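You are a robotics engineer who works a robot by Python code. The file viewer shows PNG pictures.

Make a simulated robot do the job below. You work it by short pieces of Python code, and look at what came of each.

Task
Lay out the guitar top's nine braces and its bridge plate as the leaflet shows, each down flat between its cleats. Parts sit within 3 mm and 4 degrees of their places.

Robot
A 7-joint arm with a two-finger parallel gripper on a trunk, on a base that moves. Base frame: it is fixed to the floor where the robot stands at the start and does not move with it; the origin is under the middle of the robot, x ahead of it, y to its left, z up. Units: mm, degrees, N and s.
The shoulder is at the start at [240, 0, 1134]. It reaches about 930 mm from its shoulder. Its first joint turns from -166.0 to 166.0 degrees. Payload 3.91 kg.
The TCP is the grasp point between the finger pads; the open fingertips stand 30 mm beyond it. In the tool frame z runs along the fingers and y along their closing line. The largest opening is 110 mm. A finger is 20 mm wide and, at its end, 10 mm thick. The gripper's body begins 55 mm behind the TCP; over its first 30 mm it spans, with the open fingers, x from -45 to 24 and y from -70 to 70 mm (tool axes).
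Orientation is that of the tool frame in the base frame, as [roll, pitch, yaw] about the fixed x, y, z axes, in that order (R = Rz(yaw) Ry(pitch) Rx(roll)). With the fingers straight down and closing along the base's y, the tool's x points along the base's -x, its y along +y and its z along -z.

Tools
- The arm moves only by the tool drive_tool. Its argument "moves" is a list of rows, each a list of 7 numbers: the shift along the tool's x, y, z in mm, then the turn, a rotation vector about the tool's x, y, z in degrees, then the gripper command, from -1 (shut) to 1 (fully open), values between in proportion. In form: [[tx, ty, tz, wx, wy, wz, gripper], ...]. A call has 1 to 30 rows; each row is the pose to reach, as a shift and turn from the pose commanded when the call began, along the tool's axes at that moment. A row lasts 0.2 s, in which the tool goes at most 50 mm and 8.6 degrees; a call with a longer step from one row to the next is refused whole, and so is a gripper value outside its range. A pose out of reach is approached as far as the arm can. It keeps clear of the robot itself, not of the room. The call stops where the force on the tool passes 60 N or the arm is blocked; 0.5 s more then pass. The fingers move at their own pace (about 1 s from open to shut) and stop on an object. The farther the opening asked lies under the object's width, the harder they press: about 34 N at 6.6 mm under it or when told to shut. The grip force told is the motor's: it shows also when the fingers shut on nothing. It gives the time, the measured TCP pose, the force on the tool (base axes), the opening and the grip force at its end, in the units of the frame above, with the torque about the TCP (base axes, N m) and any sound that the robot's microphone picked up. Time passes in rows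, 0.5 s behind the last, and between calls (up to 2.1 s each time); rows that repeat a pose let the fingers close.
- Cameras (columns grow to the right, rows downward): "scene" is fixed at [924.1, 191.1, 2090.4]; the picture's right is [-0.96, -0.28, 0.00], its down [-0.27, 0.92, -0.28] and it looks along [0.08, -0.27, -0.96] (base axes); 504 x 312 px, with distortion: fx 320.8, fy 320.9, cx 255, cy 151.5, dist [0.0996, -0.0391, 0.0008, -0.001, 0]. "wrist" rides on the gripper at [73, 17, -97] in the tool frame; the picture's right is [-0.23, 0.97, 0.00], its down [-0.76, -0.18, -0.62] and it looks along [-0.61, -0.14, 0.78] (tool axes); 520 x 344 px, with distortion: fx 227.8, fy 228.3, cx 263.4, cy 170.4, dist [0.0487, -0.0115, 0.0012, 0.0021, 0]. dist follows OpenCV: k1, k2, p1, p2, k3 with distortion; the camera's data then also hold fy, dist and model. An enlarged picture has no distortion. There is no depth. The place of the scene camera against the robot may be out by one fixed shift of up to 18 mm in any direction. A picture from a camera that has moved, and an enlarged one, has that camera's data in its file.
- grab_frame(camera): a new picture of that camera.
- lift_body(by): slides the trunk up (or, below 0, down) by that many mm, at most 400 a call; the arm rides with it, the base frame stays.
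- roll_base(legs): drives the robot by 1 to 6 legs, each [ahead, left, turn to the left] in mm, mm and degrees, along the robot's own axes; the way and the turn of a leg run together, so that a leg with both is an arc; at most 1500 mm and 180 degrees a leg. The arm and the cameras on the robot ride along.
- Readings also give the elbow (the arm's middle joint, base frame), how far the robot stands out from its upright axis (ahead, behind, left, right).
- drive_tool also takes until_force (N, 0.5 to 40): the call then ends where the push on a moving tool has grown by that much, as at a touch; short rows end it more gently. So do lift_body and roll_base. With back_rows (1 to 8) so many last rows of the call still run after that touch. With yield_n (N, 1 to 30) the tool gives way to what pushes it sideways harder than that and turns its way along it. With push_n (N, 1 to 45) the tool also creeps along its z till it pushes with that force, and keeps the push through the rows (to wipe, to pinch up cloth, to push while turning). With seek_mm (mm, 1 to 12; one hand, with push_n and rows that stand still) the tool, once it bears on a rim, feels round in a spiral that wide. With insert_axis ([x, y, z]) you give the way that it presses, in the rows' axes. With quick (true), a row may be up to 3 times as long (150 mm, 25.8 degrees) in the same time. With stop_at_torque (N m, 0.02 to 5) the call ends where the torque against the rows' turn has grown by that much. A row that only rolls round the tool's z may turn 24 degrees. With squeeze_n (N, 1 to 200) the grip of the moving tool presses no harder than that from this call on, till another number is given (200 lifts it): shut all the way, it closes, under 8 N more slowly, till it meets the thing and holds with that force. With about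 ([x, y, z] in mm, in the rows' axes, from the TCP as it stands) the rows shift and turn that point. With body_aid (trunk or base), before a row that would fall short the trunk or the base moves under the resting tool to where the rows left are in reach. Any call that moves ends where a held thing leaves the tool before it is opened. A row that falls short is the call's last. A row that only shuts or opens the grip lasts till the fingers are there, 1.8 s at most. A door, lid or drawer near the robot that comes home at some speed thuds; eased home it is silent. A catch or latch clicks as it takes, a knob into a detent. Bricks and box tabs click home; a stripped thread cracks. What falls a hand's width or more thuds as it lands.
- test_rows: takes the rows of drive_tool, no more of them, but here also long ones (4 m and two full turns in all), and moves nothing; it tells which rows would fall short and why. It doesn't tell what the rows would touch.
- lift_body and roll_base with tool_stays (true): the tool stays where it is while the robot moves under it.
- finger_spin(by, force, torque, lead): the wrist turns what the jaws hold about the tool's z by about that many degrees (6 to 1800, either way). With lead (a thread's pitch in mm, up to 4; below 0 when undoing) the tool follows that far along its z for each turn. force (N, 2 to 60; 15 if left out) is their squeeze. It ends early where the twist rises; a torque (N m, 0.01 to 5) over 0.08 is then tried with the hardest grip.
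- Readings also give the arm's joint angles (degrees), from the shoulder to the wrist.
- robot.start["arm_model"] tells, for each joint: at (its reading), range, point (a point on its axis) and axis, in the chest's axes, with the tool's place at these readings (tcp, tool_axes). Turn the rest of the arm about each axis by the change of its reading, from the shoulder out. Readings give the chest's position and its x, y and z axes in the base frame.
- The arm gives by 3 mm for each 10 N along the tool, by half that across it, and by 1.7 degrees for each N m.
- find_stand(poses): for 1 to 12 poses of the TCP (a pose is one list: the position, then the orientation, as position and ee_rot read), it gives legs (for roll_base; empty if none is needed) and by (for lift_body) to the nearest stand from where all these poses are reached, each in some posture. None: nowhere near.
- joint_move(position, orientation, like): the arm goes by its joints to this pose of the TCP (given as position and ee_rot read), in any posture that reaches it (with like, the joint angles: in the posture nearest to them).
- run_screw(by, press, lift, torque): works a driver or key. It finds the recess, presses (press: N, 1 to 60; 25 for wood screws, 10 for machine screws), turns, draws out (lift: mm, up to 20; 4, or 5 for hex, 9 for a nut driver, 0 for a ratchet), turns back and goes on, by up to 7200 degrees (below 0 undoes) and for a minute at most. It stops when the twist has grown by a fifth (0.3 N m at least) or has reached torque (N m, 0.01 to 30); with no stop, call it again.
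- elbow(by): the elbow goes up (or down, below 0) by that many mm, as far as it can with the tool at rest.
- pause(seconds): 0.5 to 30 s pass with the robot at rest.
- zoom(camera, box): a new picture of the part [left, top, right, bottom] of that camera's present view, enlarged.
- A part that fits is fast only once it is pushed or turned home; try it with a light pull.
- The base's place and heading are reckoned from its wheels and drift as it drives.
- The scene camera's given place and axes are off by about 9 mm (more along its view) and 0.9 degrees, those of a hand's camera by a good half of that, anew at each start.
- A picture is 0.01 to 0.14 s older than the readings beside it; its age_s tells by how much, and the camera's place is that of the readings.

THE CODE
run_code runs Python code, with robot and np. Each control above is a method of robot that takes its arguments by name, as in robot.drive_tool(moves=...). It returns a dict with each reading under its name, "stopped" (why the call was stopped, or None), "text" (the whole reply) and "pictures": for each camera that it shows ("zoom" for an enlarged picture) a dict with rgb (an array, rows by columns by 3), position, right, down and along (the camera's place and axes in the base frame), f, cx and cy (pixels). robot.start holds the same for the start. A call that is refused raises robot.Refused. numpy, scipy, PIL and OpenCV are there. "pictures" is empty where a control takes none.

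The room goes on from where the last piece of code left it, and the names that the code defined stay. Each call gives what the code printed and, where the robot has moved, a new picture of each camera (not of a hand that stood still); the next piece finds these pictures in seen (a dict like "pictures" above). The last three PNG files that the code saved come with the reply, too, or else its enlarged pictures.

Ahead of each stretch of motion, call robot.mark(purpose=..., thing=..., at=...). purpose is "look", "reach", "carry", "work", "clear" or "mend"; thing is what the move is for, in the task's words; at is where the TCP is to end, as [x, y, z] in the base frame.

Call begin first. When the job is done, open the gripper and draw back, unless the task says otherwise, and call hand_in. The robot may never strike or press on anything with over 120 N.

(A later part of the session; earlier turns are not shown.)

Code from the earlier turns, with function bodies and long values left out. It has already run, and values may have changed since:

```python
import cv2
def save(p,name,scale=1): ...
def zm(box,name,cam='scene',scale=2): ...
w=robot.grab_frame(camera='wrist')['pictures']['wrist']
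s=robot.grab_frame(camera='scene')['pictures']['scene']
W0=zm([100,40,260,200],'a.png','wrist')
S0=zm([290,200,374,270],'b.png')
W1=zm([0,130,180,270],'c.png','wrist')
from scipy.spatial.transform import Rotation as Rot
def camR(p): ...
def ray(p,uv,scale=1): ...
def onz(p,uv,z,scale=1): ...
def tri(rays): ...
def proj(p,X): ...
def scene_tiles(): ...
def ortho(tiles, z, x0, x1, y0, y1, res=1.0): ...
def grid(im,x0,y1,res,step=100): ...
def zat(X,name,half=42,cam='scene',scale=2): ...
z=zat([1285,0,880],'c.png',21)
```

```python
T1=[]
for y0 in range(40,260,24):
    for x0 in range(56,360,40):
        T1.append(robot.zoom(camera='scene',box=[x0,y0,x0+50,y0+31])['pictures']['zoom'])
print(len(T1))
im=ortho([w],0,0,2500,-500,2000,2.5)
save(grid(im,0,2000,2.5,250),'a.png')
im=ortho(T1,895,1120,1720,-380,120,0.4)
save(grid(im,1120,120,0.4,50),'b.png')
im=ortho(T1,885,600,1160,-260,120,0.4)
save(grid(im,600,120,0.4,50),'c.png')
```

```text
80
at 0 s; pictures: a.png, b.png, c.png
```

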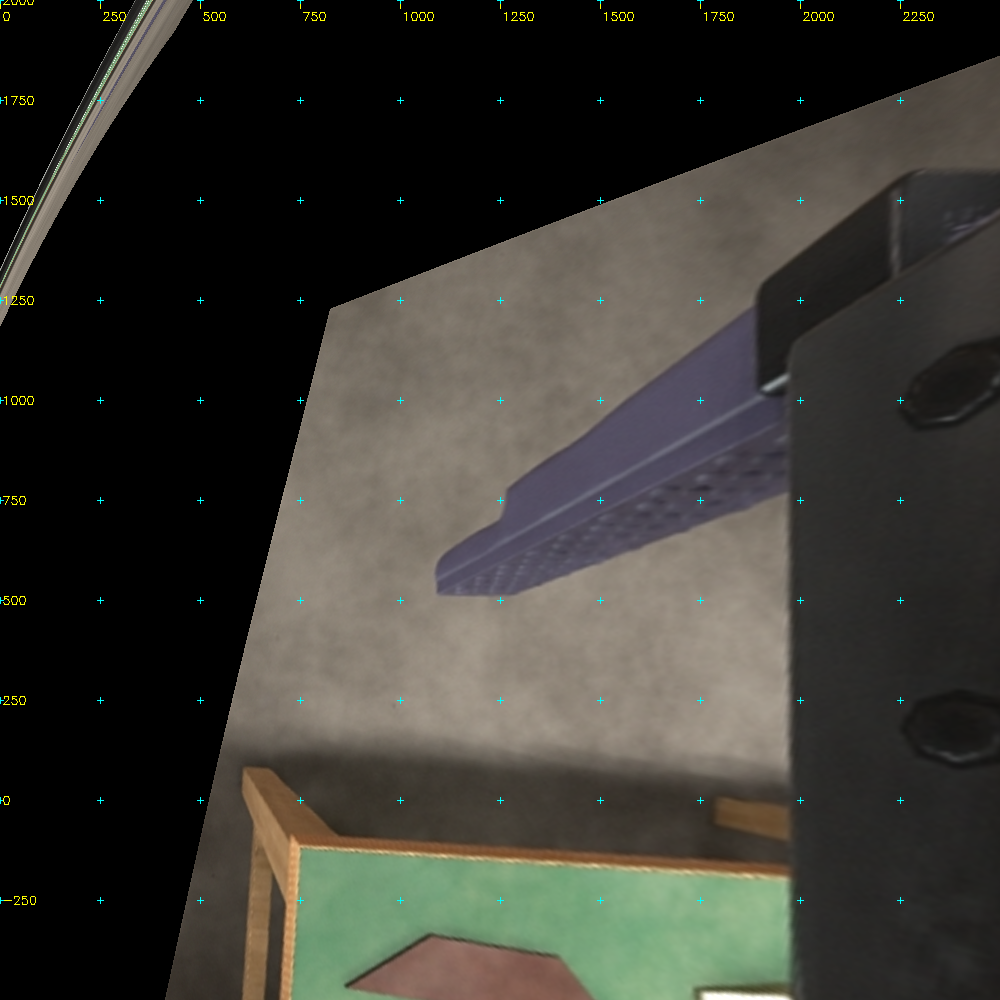

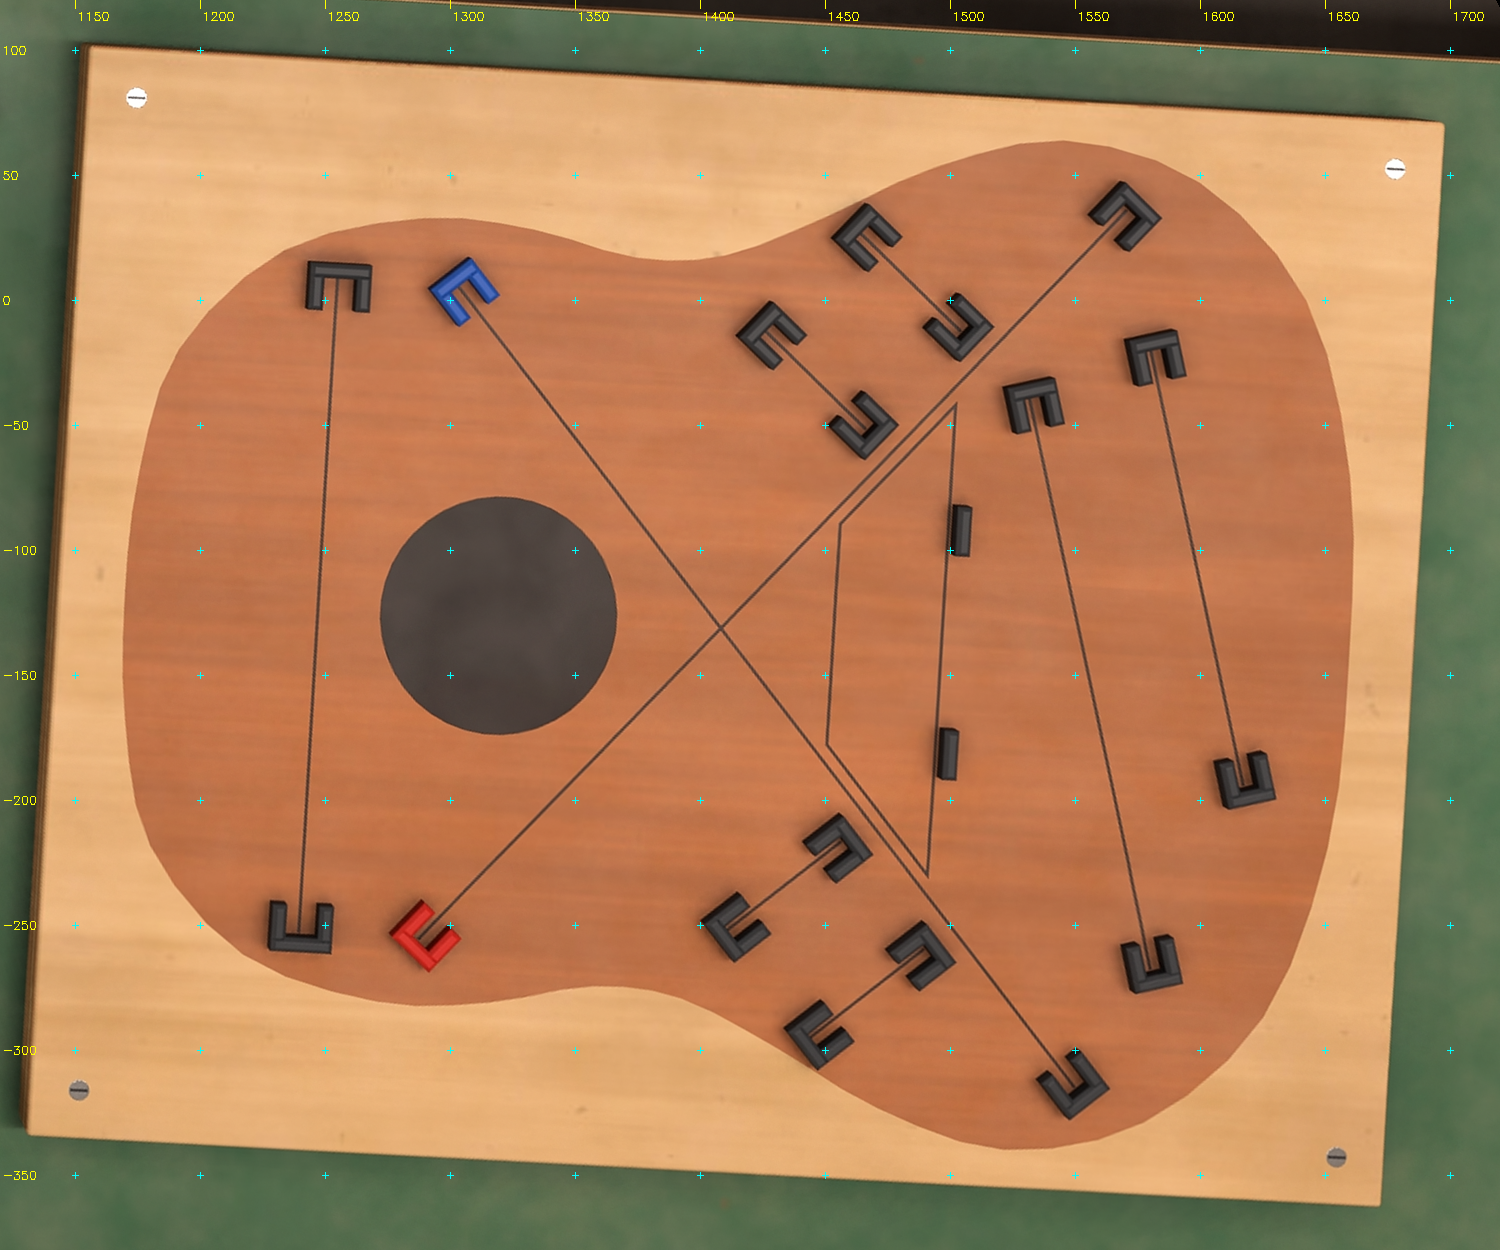

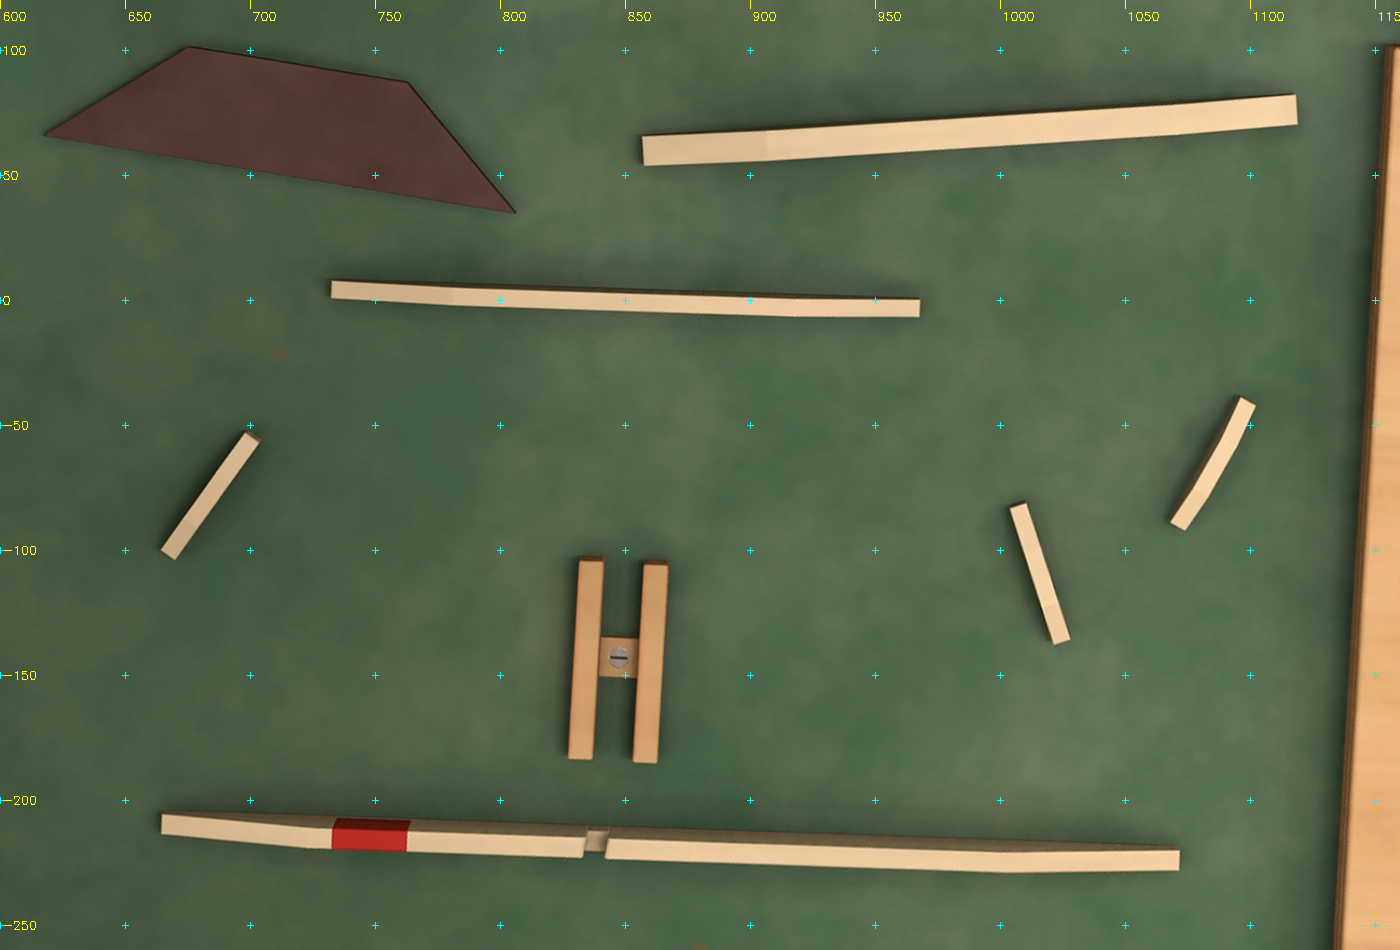

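```python
from scipy.spatial.transform import Slerp
def Rof(e): return Rot.from_euler('xyz',e,degrees=True).as_matrix()
def Eof(R): return Rot.from_matrix(R).as_euler('xyz',degrees=True)
def Rz(a): return Rot.from_euler('z',a,degrees=True).as_matrix()
def Rax(ax,a): ax=np.array(ax,float); return Rot.from_rotvec(ax/np.linalg.norm(ax)*np.radians(a)).as_matrix()
def down(xdir_deg):
    # fingers down, tool x (camera side) pointing along this heading
    return Rz(xdir_deg)@np.diag([1.,-1,-1])
class St: pass
S=St(); S.r=robot.start; S.p=np.array(robot.start['position']); S.R=Rof(robot.start['ee_rot']); S.g=1.0
LOG=[]
def gw(mm): return float(np.clip(mm/55.0-1,-1,1))
def mkrows(wps,v=42,wv=7.0,ease=True,p0=None,R0=None,g0=None,blend=0):
    """wps: list of (p,R,g). Returns absolute poses, one per row."""
    P=[S.p if p0 is None else p0];Rs=[S.R if R0 is None else R0];G=[S.g if g0 is None else g0]
    for p,R,g in wps:
        P.append(P[-1] if p is None else np.array(p,float));Rs.append(Rs[-1] if R is None else R);G.append(G[-1] if g is None else g)
    L=[0]
    for i in range(1,len(P)):
        L.append(L[-1]+max(np.linalg.norm(P[i]-P[i-1])/v,np.degrees(Rot.from_matrix(Rs[i-1].T@Rs[i]).magnitude())/wv,1e-3))
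    L=np.array(L);P=np.array(P)
    if ease and L[-1]>1.5:
        n=int(np.ceil(L[-1]))+2; wts=np.ones(n); wts[0]=0.5; wts[-1]=0.3; wts[-2]=min(wts[-2],0.7)
        while wts.sum()<L[-1]: wts=np.insert(wts,1,1.)
    else: wts=np.ones(max(1,int(np.ceil(L[-1]-1e-6))))
    ts=np.clip(np.cumsum(wts)/wts.sum()*L[-1],0,L[-1])
    sl=Slerp(L,Rot.from_matrix(Rs))
    out=[(np.array([np.interp(t,L,P[:,k]) for k in range(3)]),sl([t]).as_matrix()[0],float(np.interp(t,L,G))) for t in ts]
    return out
def rel(poses,p0=None,R0=None):
    p0=S.p if p0 is None else p0;R0=S.R if R0 is None else R0
    return [[*map(float,R0.T@(p-p0)),*map(float,np.degrees(Rot.from_matrix(R0.T@R).as_rotvec())),float(g)] for p,R,g in poses]
def brief(r):
    Rm=Rof(r['ee_rot'])
    print('t',r['t'],'pos',r['position'],'rot',r['ee_rot'],'F',r['contact_force'],'T',r['ft_torque'],'w',r['width'],'gf',r['grasp_force'],'stop',r['stopped'])
    print('   err vs cmd',np.array(r['position'])-S.p,np.round(np.degrees(Rot.from_matrix(Rm@S.R.T).as_rotvec()),2).tolist(),'q',r['joint angles'],'elb',r['elbow'],'chest',r['chest position'],'base',r['robot x, y, heading'])
    ex=[l for l in r['text'].split('\n') if not any(l.startswith(k) for k in ('t:','position','ee_rot','contact_force','ft_torque','width','grasp_force','joint angles','elbow','trunk travel','robot x','stands out','chest'))]
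    if ex: print('   ',ex)
def run(poses,**kw):
    for i in range(0,len(poses),30):
        ch=poses[i:i+30]
        r=robot.drive_tool(moves=rel(ch),**kw); S.r=r; LOG.append(r)
        S.g=ch[-1][2]
        if r['stopped']:
            S.p=np.array(r['position']);S.R=Rof(r['ee_rot']);break
        S.p,S.R=ch[-1][0].copy(),ch[-1][1].copy()
    brief(r); return r
def go(wps,v=42,wv=7.0,ease=True,hold=0,**kw):
    ps=mkrows(wps,v,wv,ease); return run(ps+[ps[-1]]*hold,**kw)
def test(wps):
    ps=[];p,R,g=S.p,S.R,S.g
    for a,b,c in wps:
        p=p if a is None else np.array(a,float);R=R if b is None else b;g=g if c is None else c;ps.append((p,R,g))
    print(robot.test_rows(moves=rel(ps))['text'])
AM=robot.start['arm_model']
def fk(q,chest=None,axes=None):
    pts=np.array(AM['point']+[AM['tcp']],float);ax=np.array(AM['axis'],float);Rt=np.array(AM['tool_axes'],float).T
    for i in range(7):
        Q=Rax(ax[i],q[i]-AM['at'][i]);pts[i+1:]=(pts[i+1:]-pts[i])@Q.T+pts[i];ax[i+1:]=ax[i+1:]@Q.T;Rt=Q@Rt
    if chest is not None:
        A=np.array(axes).T;pts=pts@A.T+chest;Rt=A@Rt;ax=ax@A.T
    return pts,Rt,ax
Rl=Rz(-5)@Rax([0,1,0],-35)@down(180)
print(Rl)
test([([520,-100,1060],Rz(-3)@Rax([0,1,0],-20)@down(180),1),([520,-440,1005],Rl,1)])
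```

```text
[[-0.8  0.1  0.6]
 [ 0.1  1.  -0. ]
 [-0.6  0.  -0.8]]
would fall short: row 1, 2 (row 1: joint 4 at its end (1 is at the shoulder); short by 66.0 mm and 4.0 degrees; another posture of the arm reaches the last pose; with body_aid the robot looks for a place from which the rows are in reach)
at 0 s; pictures: scene, wrist
```

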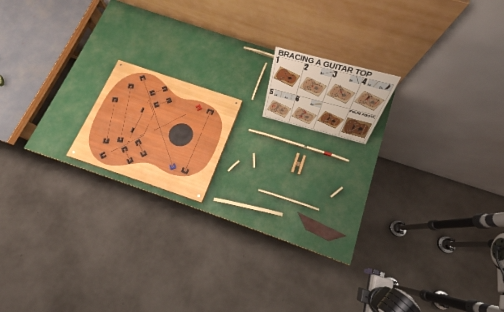

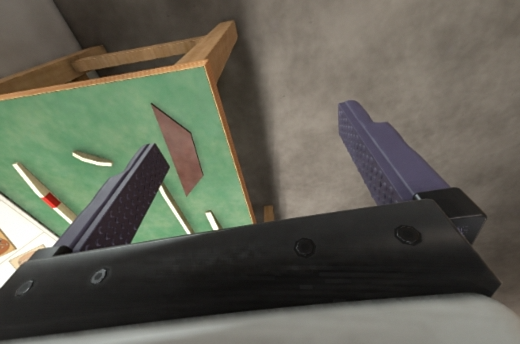

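```python
def Rt(yaw,tilt): return Rz(yaw)@Rax([0,1,0],-tilt)@down(180)
wp=[([596,0,1090],Rt(0,0),1),([570,-200,1065],Rt(-2,10),1),([535,-340,1035],Rt(-4,22),1),([520,-435,1005],Rt(-5,32),1)]
test(wp)
ps=mkrows(wp);print(len(ps))
print(robot.test_rows(moves=rel(ps))['text'])
```

```text
every row is in reach
18
every row is in reach
at 0 s; pictures: scene, wrist
```

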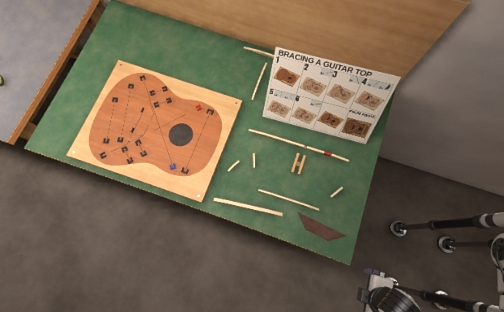

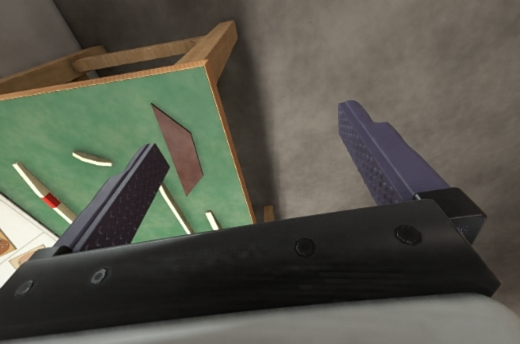

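```python
VIEWS={}
def wshot(name):
    r=robot.grab_frame(camera='wrist');p=r['pictures']['wrist']
    T=[]
    for y0 in (0,75,150):
        for x0 in (0,112,225,338):
            T.append(robot.zoom(camera='wrist',box=[x0,y0,x0+182,y0+120])['pictures']['zoom'])
    VIEWS[name]=dict(full=p,tiles=T,r=S.r)
    return VIEWS[name]
def mosaic(V,k=2.5):
    p=V['full'];f=p['f']*k;W,H=int(520*k),int(290*k)
    cam=dict(position=p['position'],right=p['right'],down=p['down'],along=p['along'],f=f,cx=(p['cx']+.5)*k-.5,cy=(p['cy']+.5)*k-.5)
    U,Vv=np.meshgrid(np.arange(W),np.arange(H));x=(U-cam['cx'])/f;y=(Vv-cam['cy'])/f
    acc=np.zeros((H,W,3));Wt=np.zeros((H,W))
    for t in V['tiles']:
        u=(x*t['f']+t['cx']).astype(np.float32);v=(y*t['f']+t['cy']).astype(np.float32);h,w=t['rgb'].shape[:2]
        m=np.clip(np.minimum(np.minimum(u,w-1-u),np.minimum(v,h-1-v)),0,20)
        acc+=cv2.remap(t['rgb'],u,v,cv2.INTER_CUBIC)*m[...,None];Wt+=m
    cam['rgb']=(acc/np.maximum(Wt,1e-6)[...,None]).clip(0,255).astype(np.uint8)
    V['cam']=cam
    return cam
mosaic(wshot('s0'))
robot.mark(purpose='look',thing='the fourth small brace and the blue X brace behind the leaflet',at=[520,-435,1005])
go(wp[:2])
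save(mosaic(wshot('s1')),'a.png')
```

```text
t 3.0 pos [569.9, -200.7, 1063.4] rot [179.8, 9.9, 178.1] F [0.7, 1.0, -0.5] T [0.01, 0.0, 0.0] w 109.7 gf 0.0 stop None
   err vs cmd [-0.1 -0.7 -1.6] [0.2, 0.09, 0.13] q [-34.0, 107.8, 75.6, 127.9, 77.1, 90.9, 85.7] elb [542.5, 162.2, 1251.9] chest [139.0, -0.3, 1134.0] base [-0.3, 2.0, -0.1]
    ["joints allow a turn about the tool's z of: [80.0, -260.0]"]
at 3 s; pictures: scene, wrist, a.png
```

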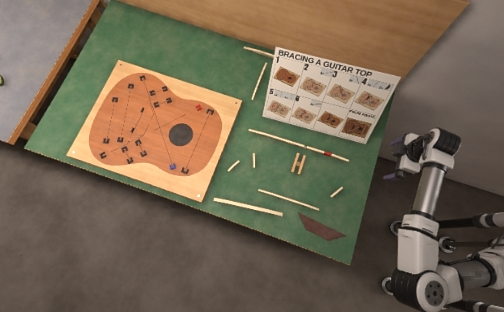

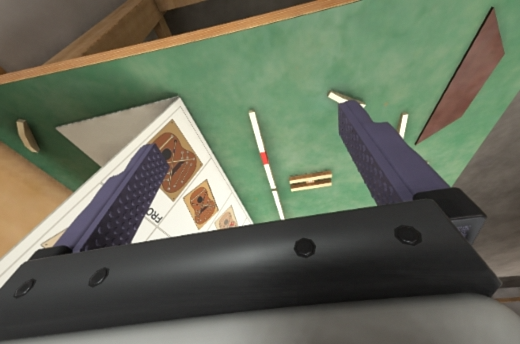

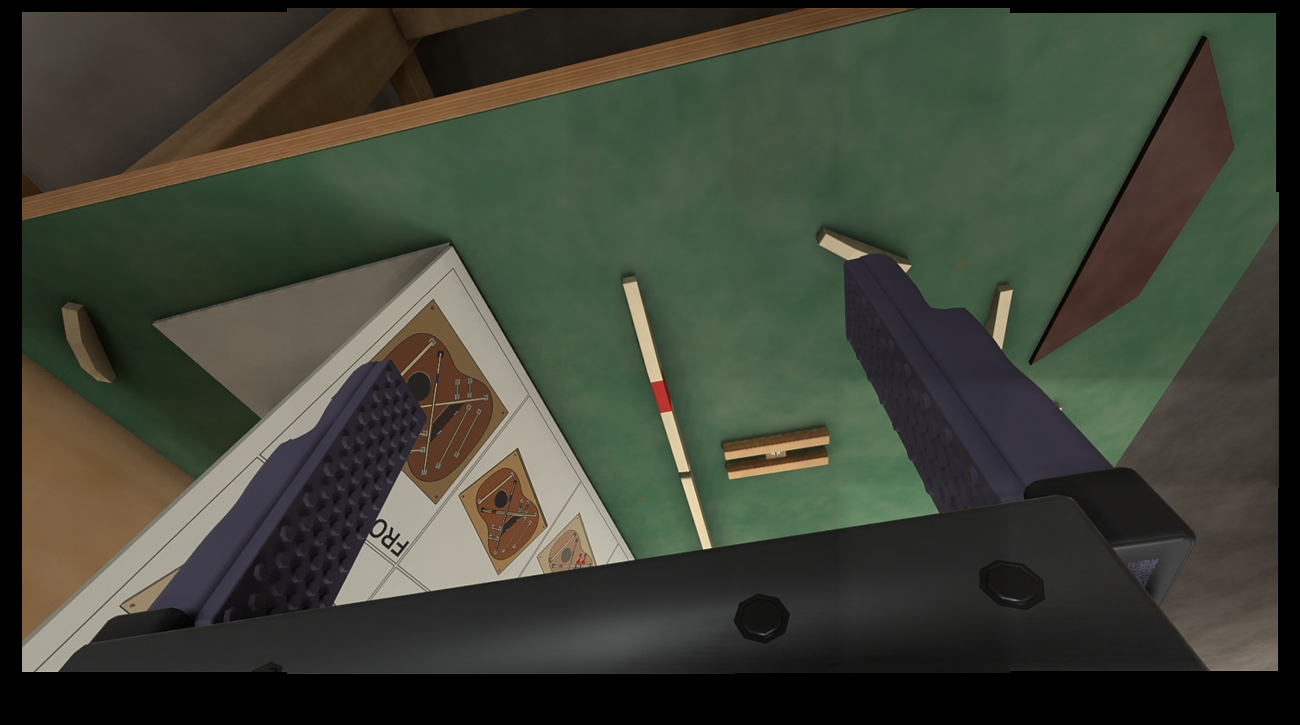

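```python
c1=VIEWS['s1']['cam'];c0=VIEWS['s0']['cam']
save(c0,'b.png')
for a,b in [((391,275),(1205,38)),((561,404),(1234,148)),((614,587),(1138,297)),((543,678),(1033,363))]:
    print(tri([ray(W0,a,2),ray(c1,b)]))
print(tri([ray(W1,(70,174),2),ray(c1,(630,281))]))
im=ortho([c1],882,520,1000,-640,150,0.7)
save(grid(im,520,150,0.7,50),'a.png')
Z1=zm([0,100,90,160],'c.png','wrist')
```

```text
(array([615.9,  44. , 866.3]), [0.907166850613305, 0.9071668506132017])
(array([674.4,  79.6, 866.8]), [1.290847081650231, 1.2908470816501894])
(array([761.8,  64.3, 867. ]), [0.7545615688503177, 0.7545615688503148])
(array([803.4,  12.5, 867.5]), [1.751993391498868, 1.7519933914988317])
(array([ 660.5, -231.3,  872.9]), [2.143788380972045, 2.1437883809722837])
at 3 s; pictures: b.png, a.png, c.png
```

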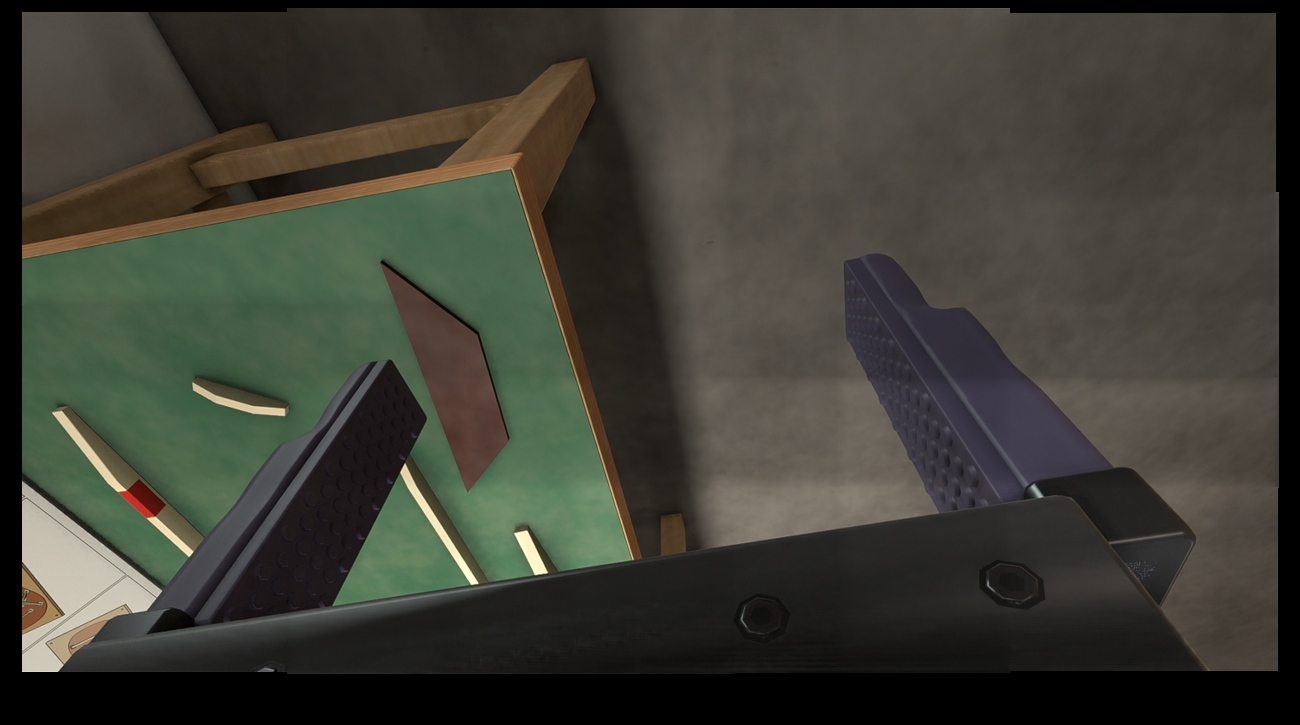

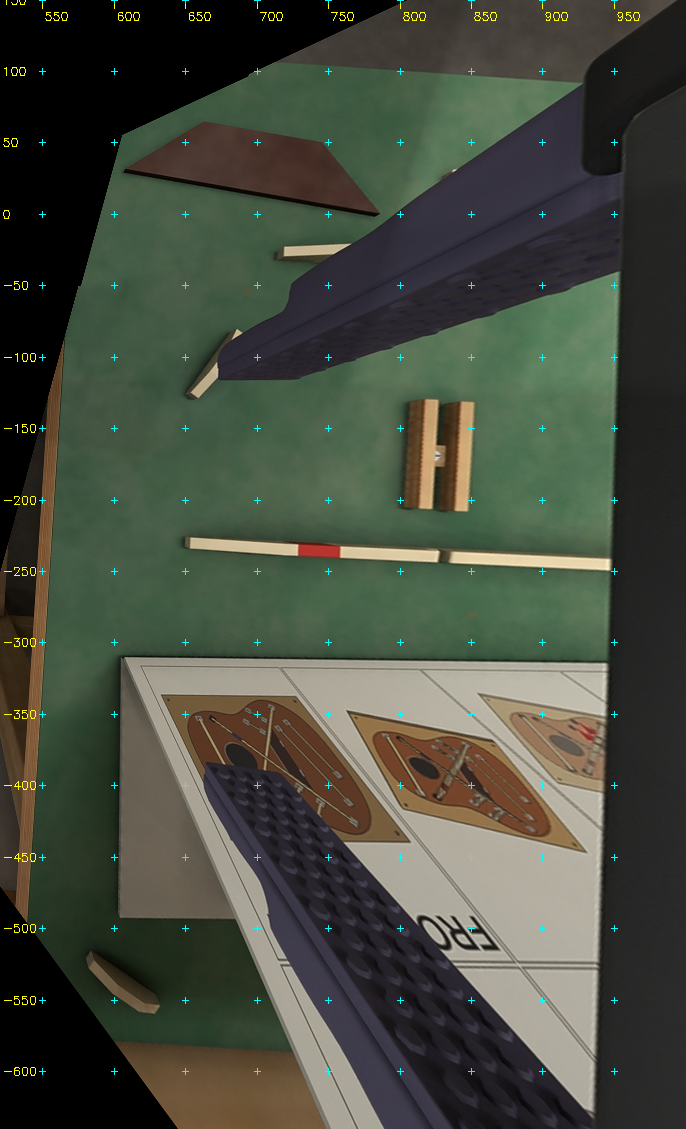

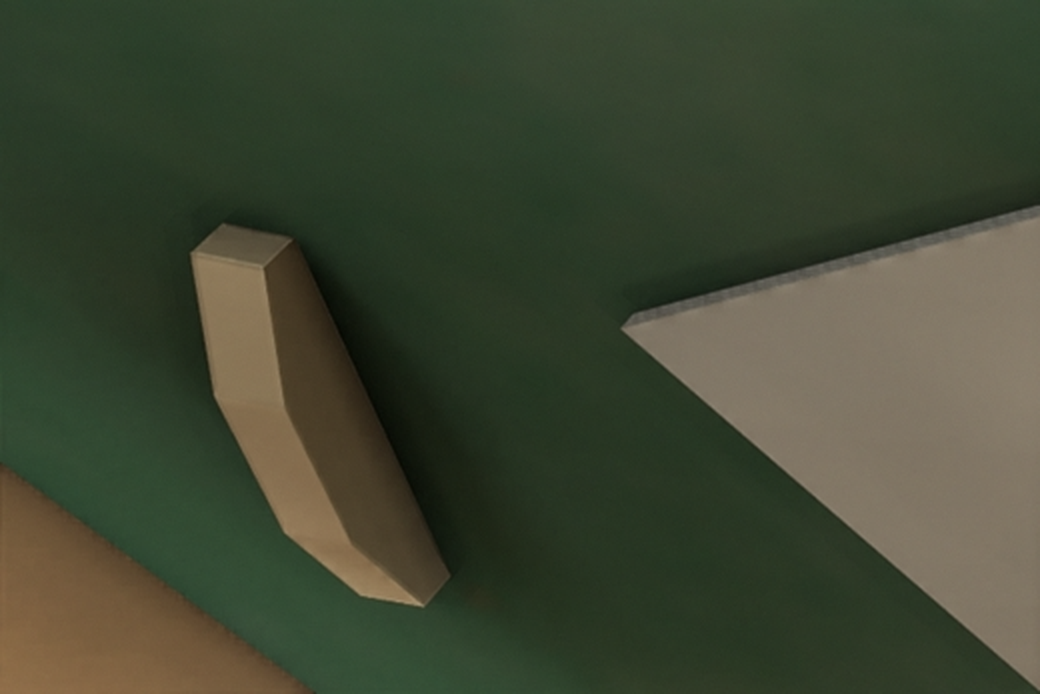

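```python
def toolpose(V):
    p=V['full'];return p
r0=VIEWS['s0']['r'];R0=Rof(r0['ee_rot']);p0=np.array(r0['position'])
print(R0.T@(c0['position']-p0));print(np.round(R0.T@camR(c0),4).tolist())
r1=VIEWS['s1']['r'];R1=Rof(r1['ee_rot']);p1=np.array(r1['position'])
print(R1.T@(c1['position']-p1));print(np.round(R1.T@camR(c1),4).tolist())
for sy in (-1,1):
    for sx in (1,-1):
        print(sx,sy,proj(c1,p1+R1@np.array([10*sx,54.85*sy,30])))
Za=zm([135,130,190,180],'a.png','wrist');Zb=zm([320,90,375,140],'b.png','wrist')
for sy,Z in ((-1,Za),(1,Zb)):
    for sx in (1,-1):
        print(sx,sy,proj(Z,p1+R1@np.array([10*sx,54.85*sy,30]))*2+.5)
Zs=zm([380,125,450,185],'c.png')
for sy in (-1,1):
    for sx in (1,-1):
        print(sx,sy,proj(Zs,p1+R1@np.array([10*sx,54.85*sy,30]))*2+.5)
```

```text
[ 72.8  18.3 -97. ]
[[-0.2278, -0.7606, -0.6079], [0.9737, -0.1793, -0.1405], [-0.0021, -0.6241, 0.7814]]
[ 72.6  18.8 -98.3]
[[-0.2267, -0.7625, -0.6059], [0.9739, -0.1773, -0.1415], [0.0004, -0.6222, 0.783]]
1 -1 [[439.2 354. ]]
-1 -1 [[471.8 413.5]]
1 1 [[870.1 262.5]]
-1 1 [[870.3 335.9]]
1 -1 [[688.8 155.1]]
-1 -1 [[870.8 486.7]]
1 1 [[539.  194.5]]
-1 1 [[540.  605.3]]
1 -1 [[292.4 215.3]]
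-1 -1 [[237.2 194.2]]
1 1 [[224.5 527.8]]
-1 1 [[167.7 506.6]]
at 3 s; pictures: a.png, b.png, c.png
```

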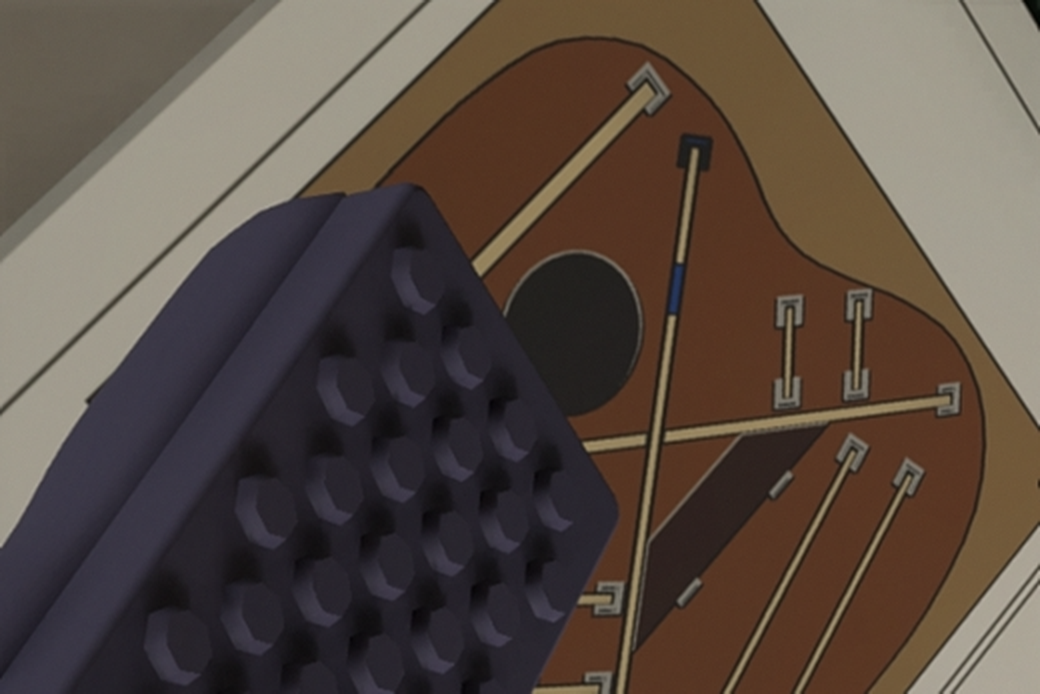

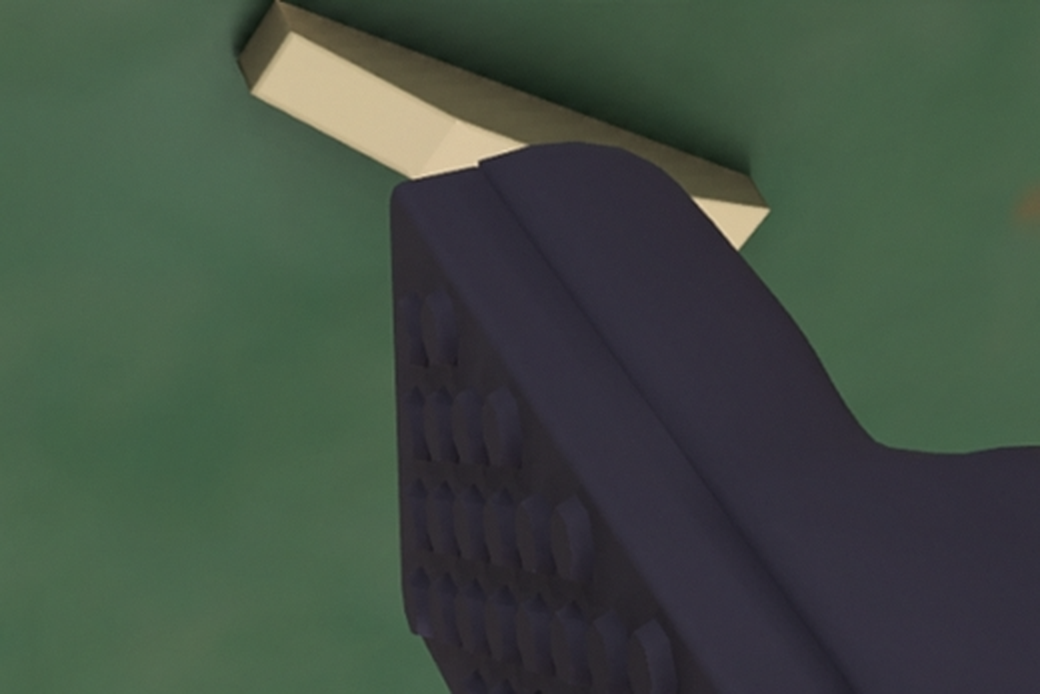

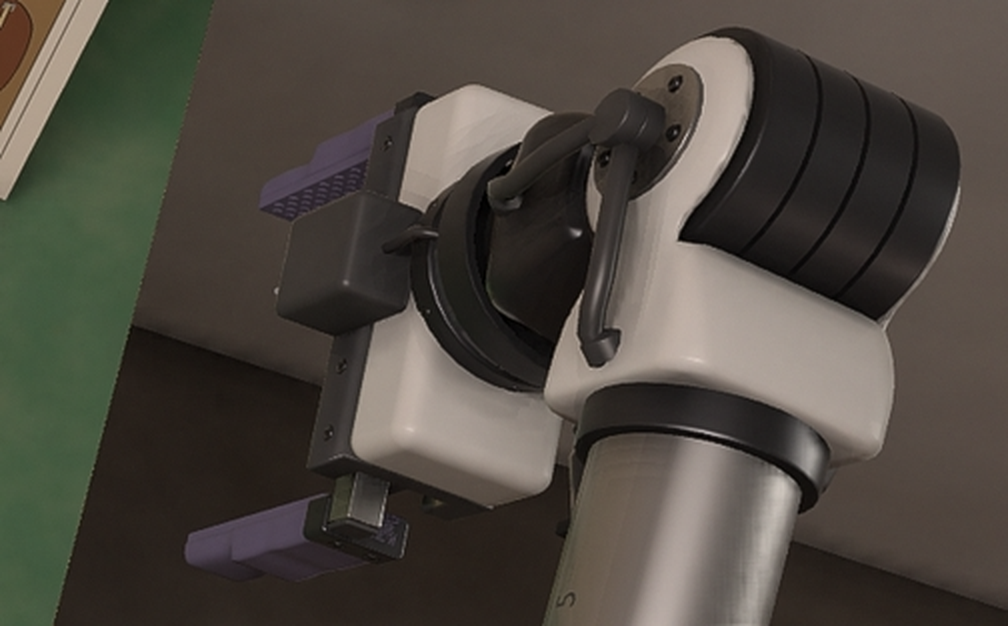

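```python
from scipy.optimize import least_squares
# nominal mount (tool frame)
Rm_nom=Rot.from_matrix((R0.T@camR(c0)+R1.T@camR(c1))/2).as_matrix()
tm_nom=np.array([72.8,17.6,-97.3])
def tool_of(cam):
    R=camR(cam)@Rm_nom.T; return np.array(cam['position'])-R@tm_nom,R
CAL=dict(w=np.zeros(6),s=np.zeros(6))
def corr(cam,d):
    # d: shift (camera axes), turn (deg, camera axes)
    R=camR(cam);Rn=R@Rot.from_rotvec(np.radians(d[3:])).as_matrix()
    c=dict(cam);c['position']=np.array(cam['position'])+R@d[:3];c['right'],c['down'],c['along']=Rn.T
    return c
def nrm(cam,uv,scale=1):
    o,d=ray(cam,uv,scale);d=camR(cam).T@d;return d[:2]/d[2]
def from_ortho(x,y,z): # apparent scene map point -> normalized scene coords
    c=(np.array([x,y,z])-s['position'])@camR(s);return c[:2]/c[2]
def oc(px,py): return from_ortho(600+px*0.4,120-py*0.4,885)
OBS={ # name: list of (view, normalized coords)
 'pl1':[('s0',nrm(W0,(391,275),2)),('s1',nrm(c1,(1206,39))),('S',nrm(S0,(635,320),2))],
 'pl2':[('s0',nrm(W0,(561,404),2)),('s1',nrm(c1,(1234,149))),('S',nrm(S0,(478,366),2))],
 'pl3':[('s0',nrm(W0,(614,587),2)),('s1',nrm(c1,(1138,297))),('S',nrm(S0,(272,268),2))],
 'pl4':[('s0',nrm(W0,(543,678),2)),('s1',nrm(c1,(1033,363))),('S',nrm(S0,(200,112),2))],
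 'tc':[('s0',nrm(W0,(620,112),2)),('S',nrm(S0,(661,575),2))],
 'red_a':[('s0',nrm(W1,(62,174),2)),('s1',nrm(c1,(623,283))),('S',oc(161,833))],
 'red_b':[('s0',nrm(W1,(79,169),2)),('s1',nrm(c1,(637,280))),('S',oc(162,813))],
 'band_a':[('s0',nrm(W1,(196,333),2)),('s1',nrm(c1,(651,383))),('S',oc(332,848))],
 'band_b':[('s0',nrm(W1,(253,384),2)),('s1',nrm(c1,(660,413))),('S',oc(407,851))],
 'fbA':[('s0',nrm(W1,(344,128),2)),('s1',nrm(Zb,(251,94),2)),('S',oc(174,559))],
 'fbB':[('s0',nrm(W1,(344,112),2)),('s1',nrm(Zb,(291,31),2)),('S',oc(161,549))],
 'fbC':[('s0',nrm(W1,(531,166),2)),('s1',nrm(Zb,(769,210),2)),('S',oc(246,434))],
 'screwH':[('s1',nrm(c1,(776,454))),('S',oc(619,657))],
 'speck':[('s1',nrm(c1,(960,265))),('S',oc(278,354))],
 'leafc':[('s1',nrm(c1,(452,245))),('S',from_ortho(616.5,-295.5,880))],
}
TIPS=[((10,-1),nrm(Za,(412,180),2)),((-10,-1),nrm(Za,(622,512),2)),((10,1),nrm(Zb,(390,182),2)),((-10,1),nrm(Zb,(406,634),2))]
names=list(OBS)
def pn(cam,X):
    c=(X-cam['position'])@camR(cam);return c[...,:2]/c[...,2:]
def res(x):
    dw,ds,e=x[:6],x[6:12],x[12];dv={'s0':x[13:19],'s1':x[19:25]};P=x[25:].reshape(-1,3)
    cams={'S':corr(s,ds),'s0':corr(corr(c0,dv['s0']),dw),'s1':corr(corr(c1,dv['s1']),dw)}
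    r=[dw[:3]/4,dw[3:]/0.4,ds[:3]/10,ds[3:]/0.6,[(e-0.8)/1.0]]
    for k in dv: r+=[dv[k][:3]/0.6,dv[k][3:]/0.08]
    for n,X in zip(names,P):
        for v,uv in OBS[n]: r.append((pn(cams[v],X)-uv)/(0.0005 if v=='S' else 0.002))
    pt,Rt_=tool_of(c1);cw=corr(c1,dw)
    for (sx,sy),uv in TIPS: r.append((pn(cw,pt+Rt_@np.array([sx,sy*(54.85+e),30]))-uv)/0.005)
    r.append([(P[i,2]-P[0,2])/0.3 for i in (1,2,3)])
    r.append([(P[names.index('speck'),2]-P[names.index('tc'),2])/0.3])
    return np.concatenate([np.ravel(a) for a in r])
cams0={'S':s,'s0':c0,'s1':c1}
P0=[tri([(cams0[v]['position'],(lambda d:d/np.linalg.norm(d))(camR(cams0[v])@np.r_[uv,1])) for v,uv in OBS[n]])[0] for n in names]
sol=least_squares(res,np.r_[np.zeros(25),np.ravel(P0)],loss='soft_l1')
x=sol.x;print(np.round(x[:6],2).tolist(),np.round(x[6:12],2).tolist(),x[12],np.round(x[13:25],2).tolist());print(sol.cost,np.abs(sol.fun).max())
for n,X in zip(names,x[25:].reshape(-1,3)):print(n,X)
C=np.linalg.inv(sol.jac.T@sol.jac);print(np.round(np.sqrt(np.diag(C))[:31],2).tolist())
CAL['w']=x[:6].copy();CAL['s']=x[6:12].copy()
```

```text
[9.47, -0.88, 4.66, 0.11, 0.28, 0.08] [1.42, -2.82, 12.37, 0.28, -0.11, 0.35] 1.0955981202598633 [0.06, -0.17, -0.02, 0.01, 0.01, 0.03, -0.03, 0.19, 0.03, -0.01, -0.01, -0.01]
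10.702039663125623 2.36839445894058
pl1 [620.6  55.6 862.9]
pl2 [678.7  90.9 863. ]
pl3 [766.7  75.9 862.9]
pl4 [809.4  23.5 862.9]
tc [590.4 149.2 859. ]
red_a [ 666.5 -225.6  865.2]
red_b [ 666.5 -217.5  865.5]
band_a [ 737.  -228.6  875.2]
band_b [ 766.8 -230.3  874.7]
fbA [ 672.5 -115.3  865.8]
fbB [ 667.1 -111.2  865.2]
fbC [701.6 -64.6 865. ]
screwH [ 851.3 -156.5  863.7]
speck [713.7 -34.  859.1]
leafc [ 618.7 -306.6  863.8]
[0.66, 0.86, 2.42, 0.25, 0.18, 0.16, 7.42, 7.57, 4.61, 0.33, 0.36, 0.23, 0.94, 0.6, 0.61, 0.59, 0.08, 0.08, 0.08, 0.6, 0.62, 0.59, 0.08, 0.08, 0.08, 1.73, 1.17, 2.44, 1.82, 1.22, 2.46]
at 3 s; pictures: none, as the robot has not moved
```

```python
ZT=859.3
def cw(cam): return corr(cam,CAL['w'])
def cs(cam): return corr(cam,CAL['s'])
for uv,z in [((223,223),ZT),((294,238),ZT),((451,575),ZT),((191,253),ZT+6),((264,266),ZT+6),((424,606),ZT+6),((364,597),ZT+6),((214,396),ZT+12),((287,409),ZT+12),((284,531),ZT+12),((350,541),ZT+12),((621,328),ZT+3),((1039,690),ZT+3),((0,464),ZT),((314,692),ZT)]:
    print(uv,onz(cw(Z1),uv,z,2))
print('wall wrist',onz(cw(c1),(25,357),ZT),onz(cw(c1),(193,477),ZT))
print('table end',onz(cw(c1),(25,219),ZT),onz(cw(c1),(915,10),ZT))
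def m2w(x,y,z0,z):  # apparent map point -> world
    c=cs(s);d=camR(c)@np.r_[from_ortho(x,y,z0),1];return c['position']+d*(z-c['position'][2])/d[2]
print('wall scene',m2w(1075,-600,880,ZT),m2w(1800,-638,880,ZT))
print('leaf bottom',m2w(616,-296,880,ZT+4),m2w(1036,-297,880,ZT+4))
for z in (1110,1120,1130):print('leaf top',m2w(535,-620,880,z),m2w(1068,-620,880,z))
print('table front',m2w(587,159,880,ZT),m2w(1866,86,880,ZT),m2w(1823,-640,880,ZT))
print('blue end',m2w(1199,-578,880,ZT+6),m2w(1130,-580,880,ZT+16))
im=ortho([cw(c1)],ZT,500,900,-660,-200,0.5)
save(grid(im,500,-200,0.5,50),'a.png')
```

```text
(223, 223) [ 592.4 -532.6  859.3]
(294, 238) [ 596.3 -526.8  859.3]
(451, 575) [ 644.3 -559.1  859.3]
(191, 253) [ 592.4 -532.5  865.3]
(264, 266) [ 596.2 -526.4  865.3]
(424, 606) [ 644.3 -559.2  865.3]
(364, 597) [ 640.8 -565.   865.3]
(214, 396) [ 606.8 -542.4  871.3]
(287, 409) [ 610.8 -536.3  871.3]
(284, 531) [ 625.9 -555.2  871.3]
(350, 541) [ 629.5 -549.2  871.3]
(621, 328) [ 616.4 -498.9  862.3]
(1039, 690) [ 682.8 -499.5  862.3]
(0, 464) [ 613.  -594.4  859.3]
(314, 692) [ 656.2 -596.6  859.3]
wall wrist [ 616.4 -595.8  859.3] [ 743.6 -600.7  859.3]
table end [ 548.4 -504.6  859.3] [576.5 -69.2 859.3]
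wall scene [1078.6 -620.4  859.3] [1814.1 -665.3  859.3]
leaf bottom [ 617.9 -307.6  863.3] [1040.2 -311.7  863.3]
leaf top [ 613.7 -467.4 1110. ] [1041.2 -471.  1110. ]
leaf top [ 616.9 -460.6 1120. ] [1040.  -464.3 1120. ]
leaf top [ 620.1 -453.9 1130. ] [1038.8 -457.5 1130. ]
table front [590.6 149.8 859.3] [1883.    68.8  859.3] [1837.5 -667.5  859.3]
blue end [1202.8 -595.3  865.3] [1131.6 -590.3  875.3]
at 3 s; pictures: a.png
```

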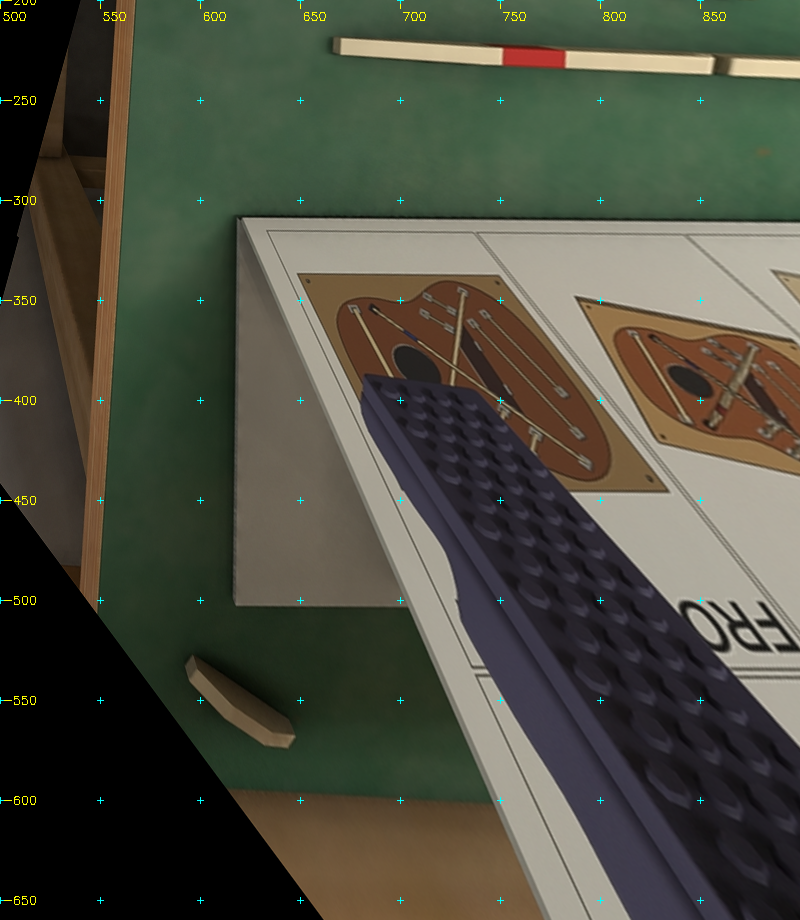

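```python
import itertools
def boxpts(lo,hi): return np.array(list(itertools.product(*zip(lo,hi))),float)
EDG=[(a,b) for a in range(8) for b in range(a+1,8) if bin(a^b).count('1')==1]
def handboxes(wd):
    h=wd/2
    return {'f+':((-10,h,-5),(10,h+10,30)),'f-':((-10,-h-10,-5),(10,-h,30)),'F+':((-12,h,-55),(12,h+17,-5)),'F-':((-12,-h-17,-55),(12,-h,-5)),
      'rail':((-24,-70,-85),(24,70,-55)),'white':((-28,-72,-125),(28,72,-75)),'box':((-52,-20,-115),(-24,20,-70)),'cam':((50,-10,-125),(100,45,-80)),'flange':((-45,-45,-160),(45,45,-125))}
def drawboxes(cam,p,R,bx,scale=2):
    im=cv2.resize(cam['rgb'],None,fx=scale,fy=scale,interpolation=cv2.INTER_CUBIC)
    for k,(lo,hi) in bx.items():
        uv=(proj(cam,boxpts(lo,hi)@R.T+p)+.5)*scale-.5
        for a,b in EDG: cv2.line(im,tuple(np.int32(uv[a])),tuple(np.int32(uv[b])),(0,255,0) if k!='box' else (255,0,0),1,cv2.LINE_AA)
    return im
pt,Rt_=tool_of(c1)
save(drawboxes(cs(Zs),pt,Rt_,handboxes(110)),'a.png')
zm([370,115,504,312],'b.png')
```

```text
at 3 s; pictures: a.png, b.png
```

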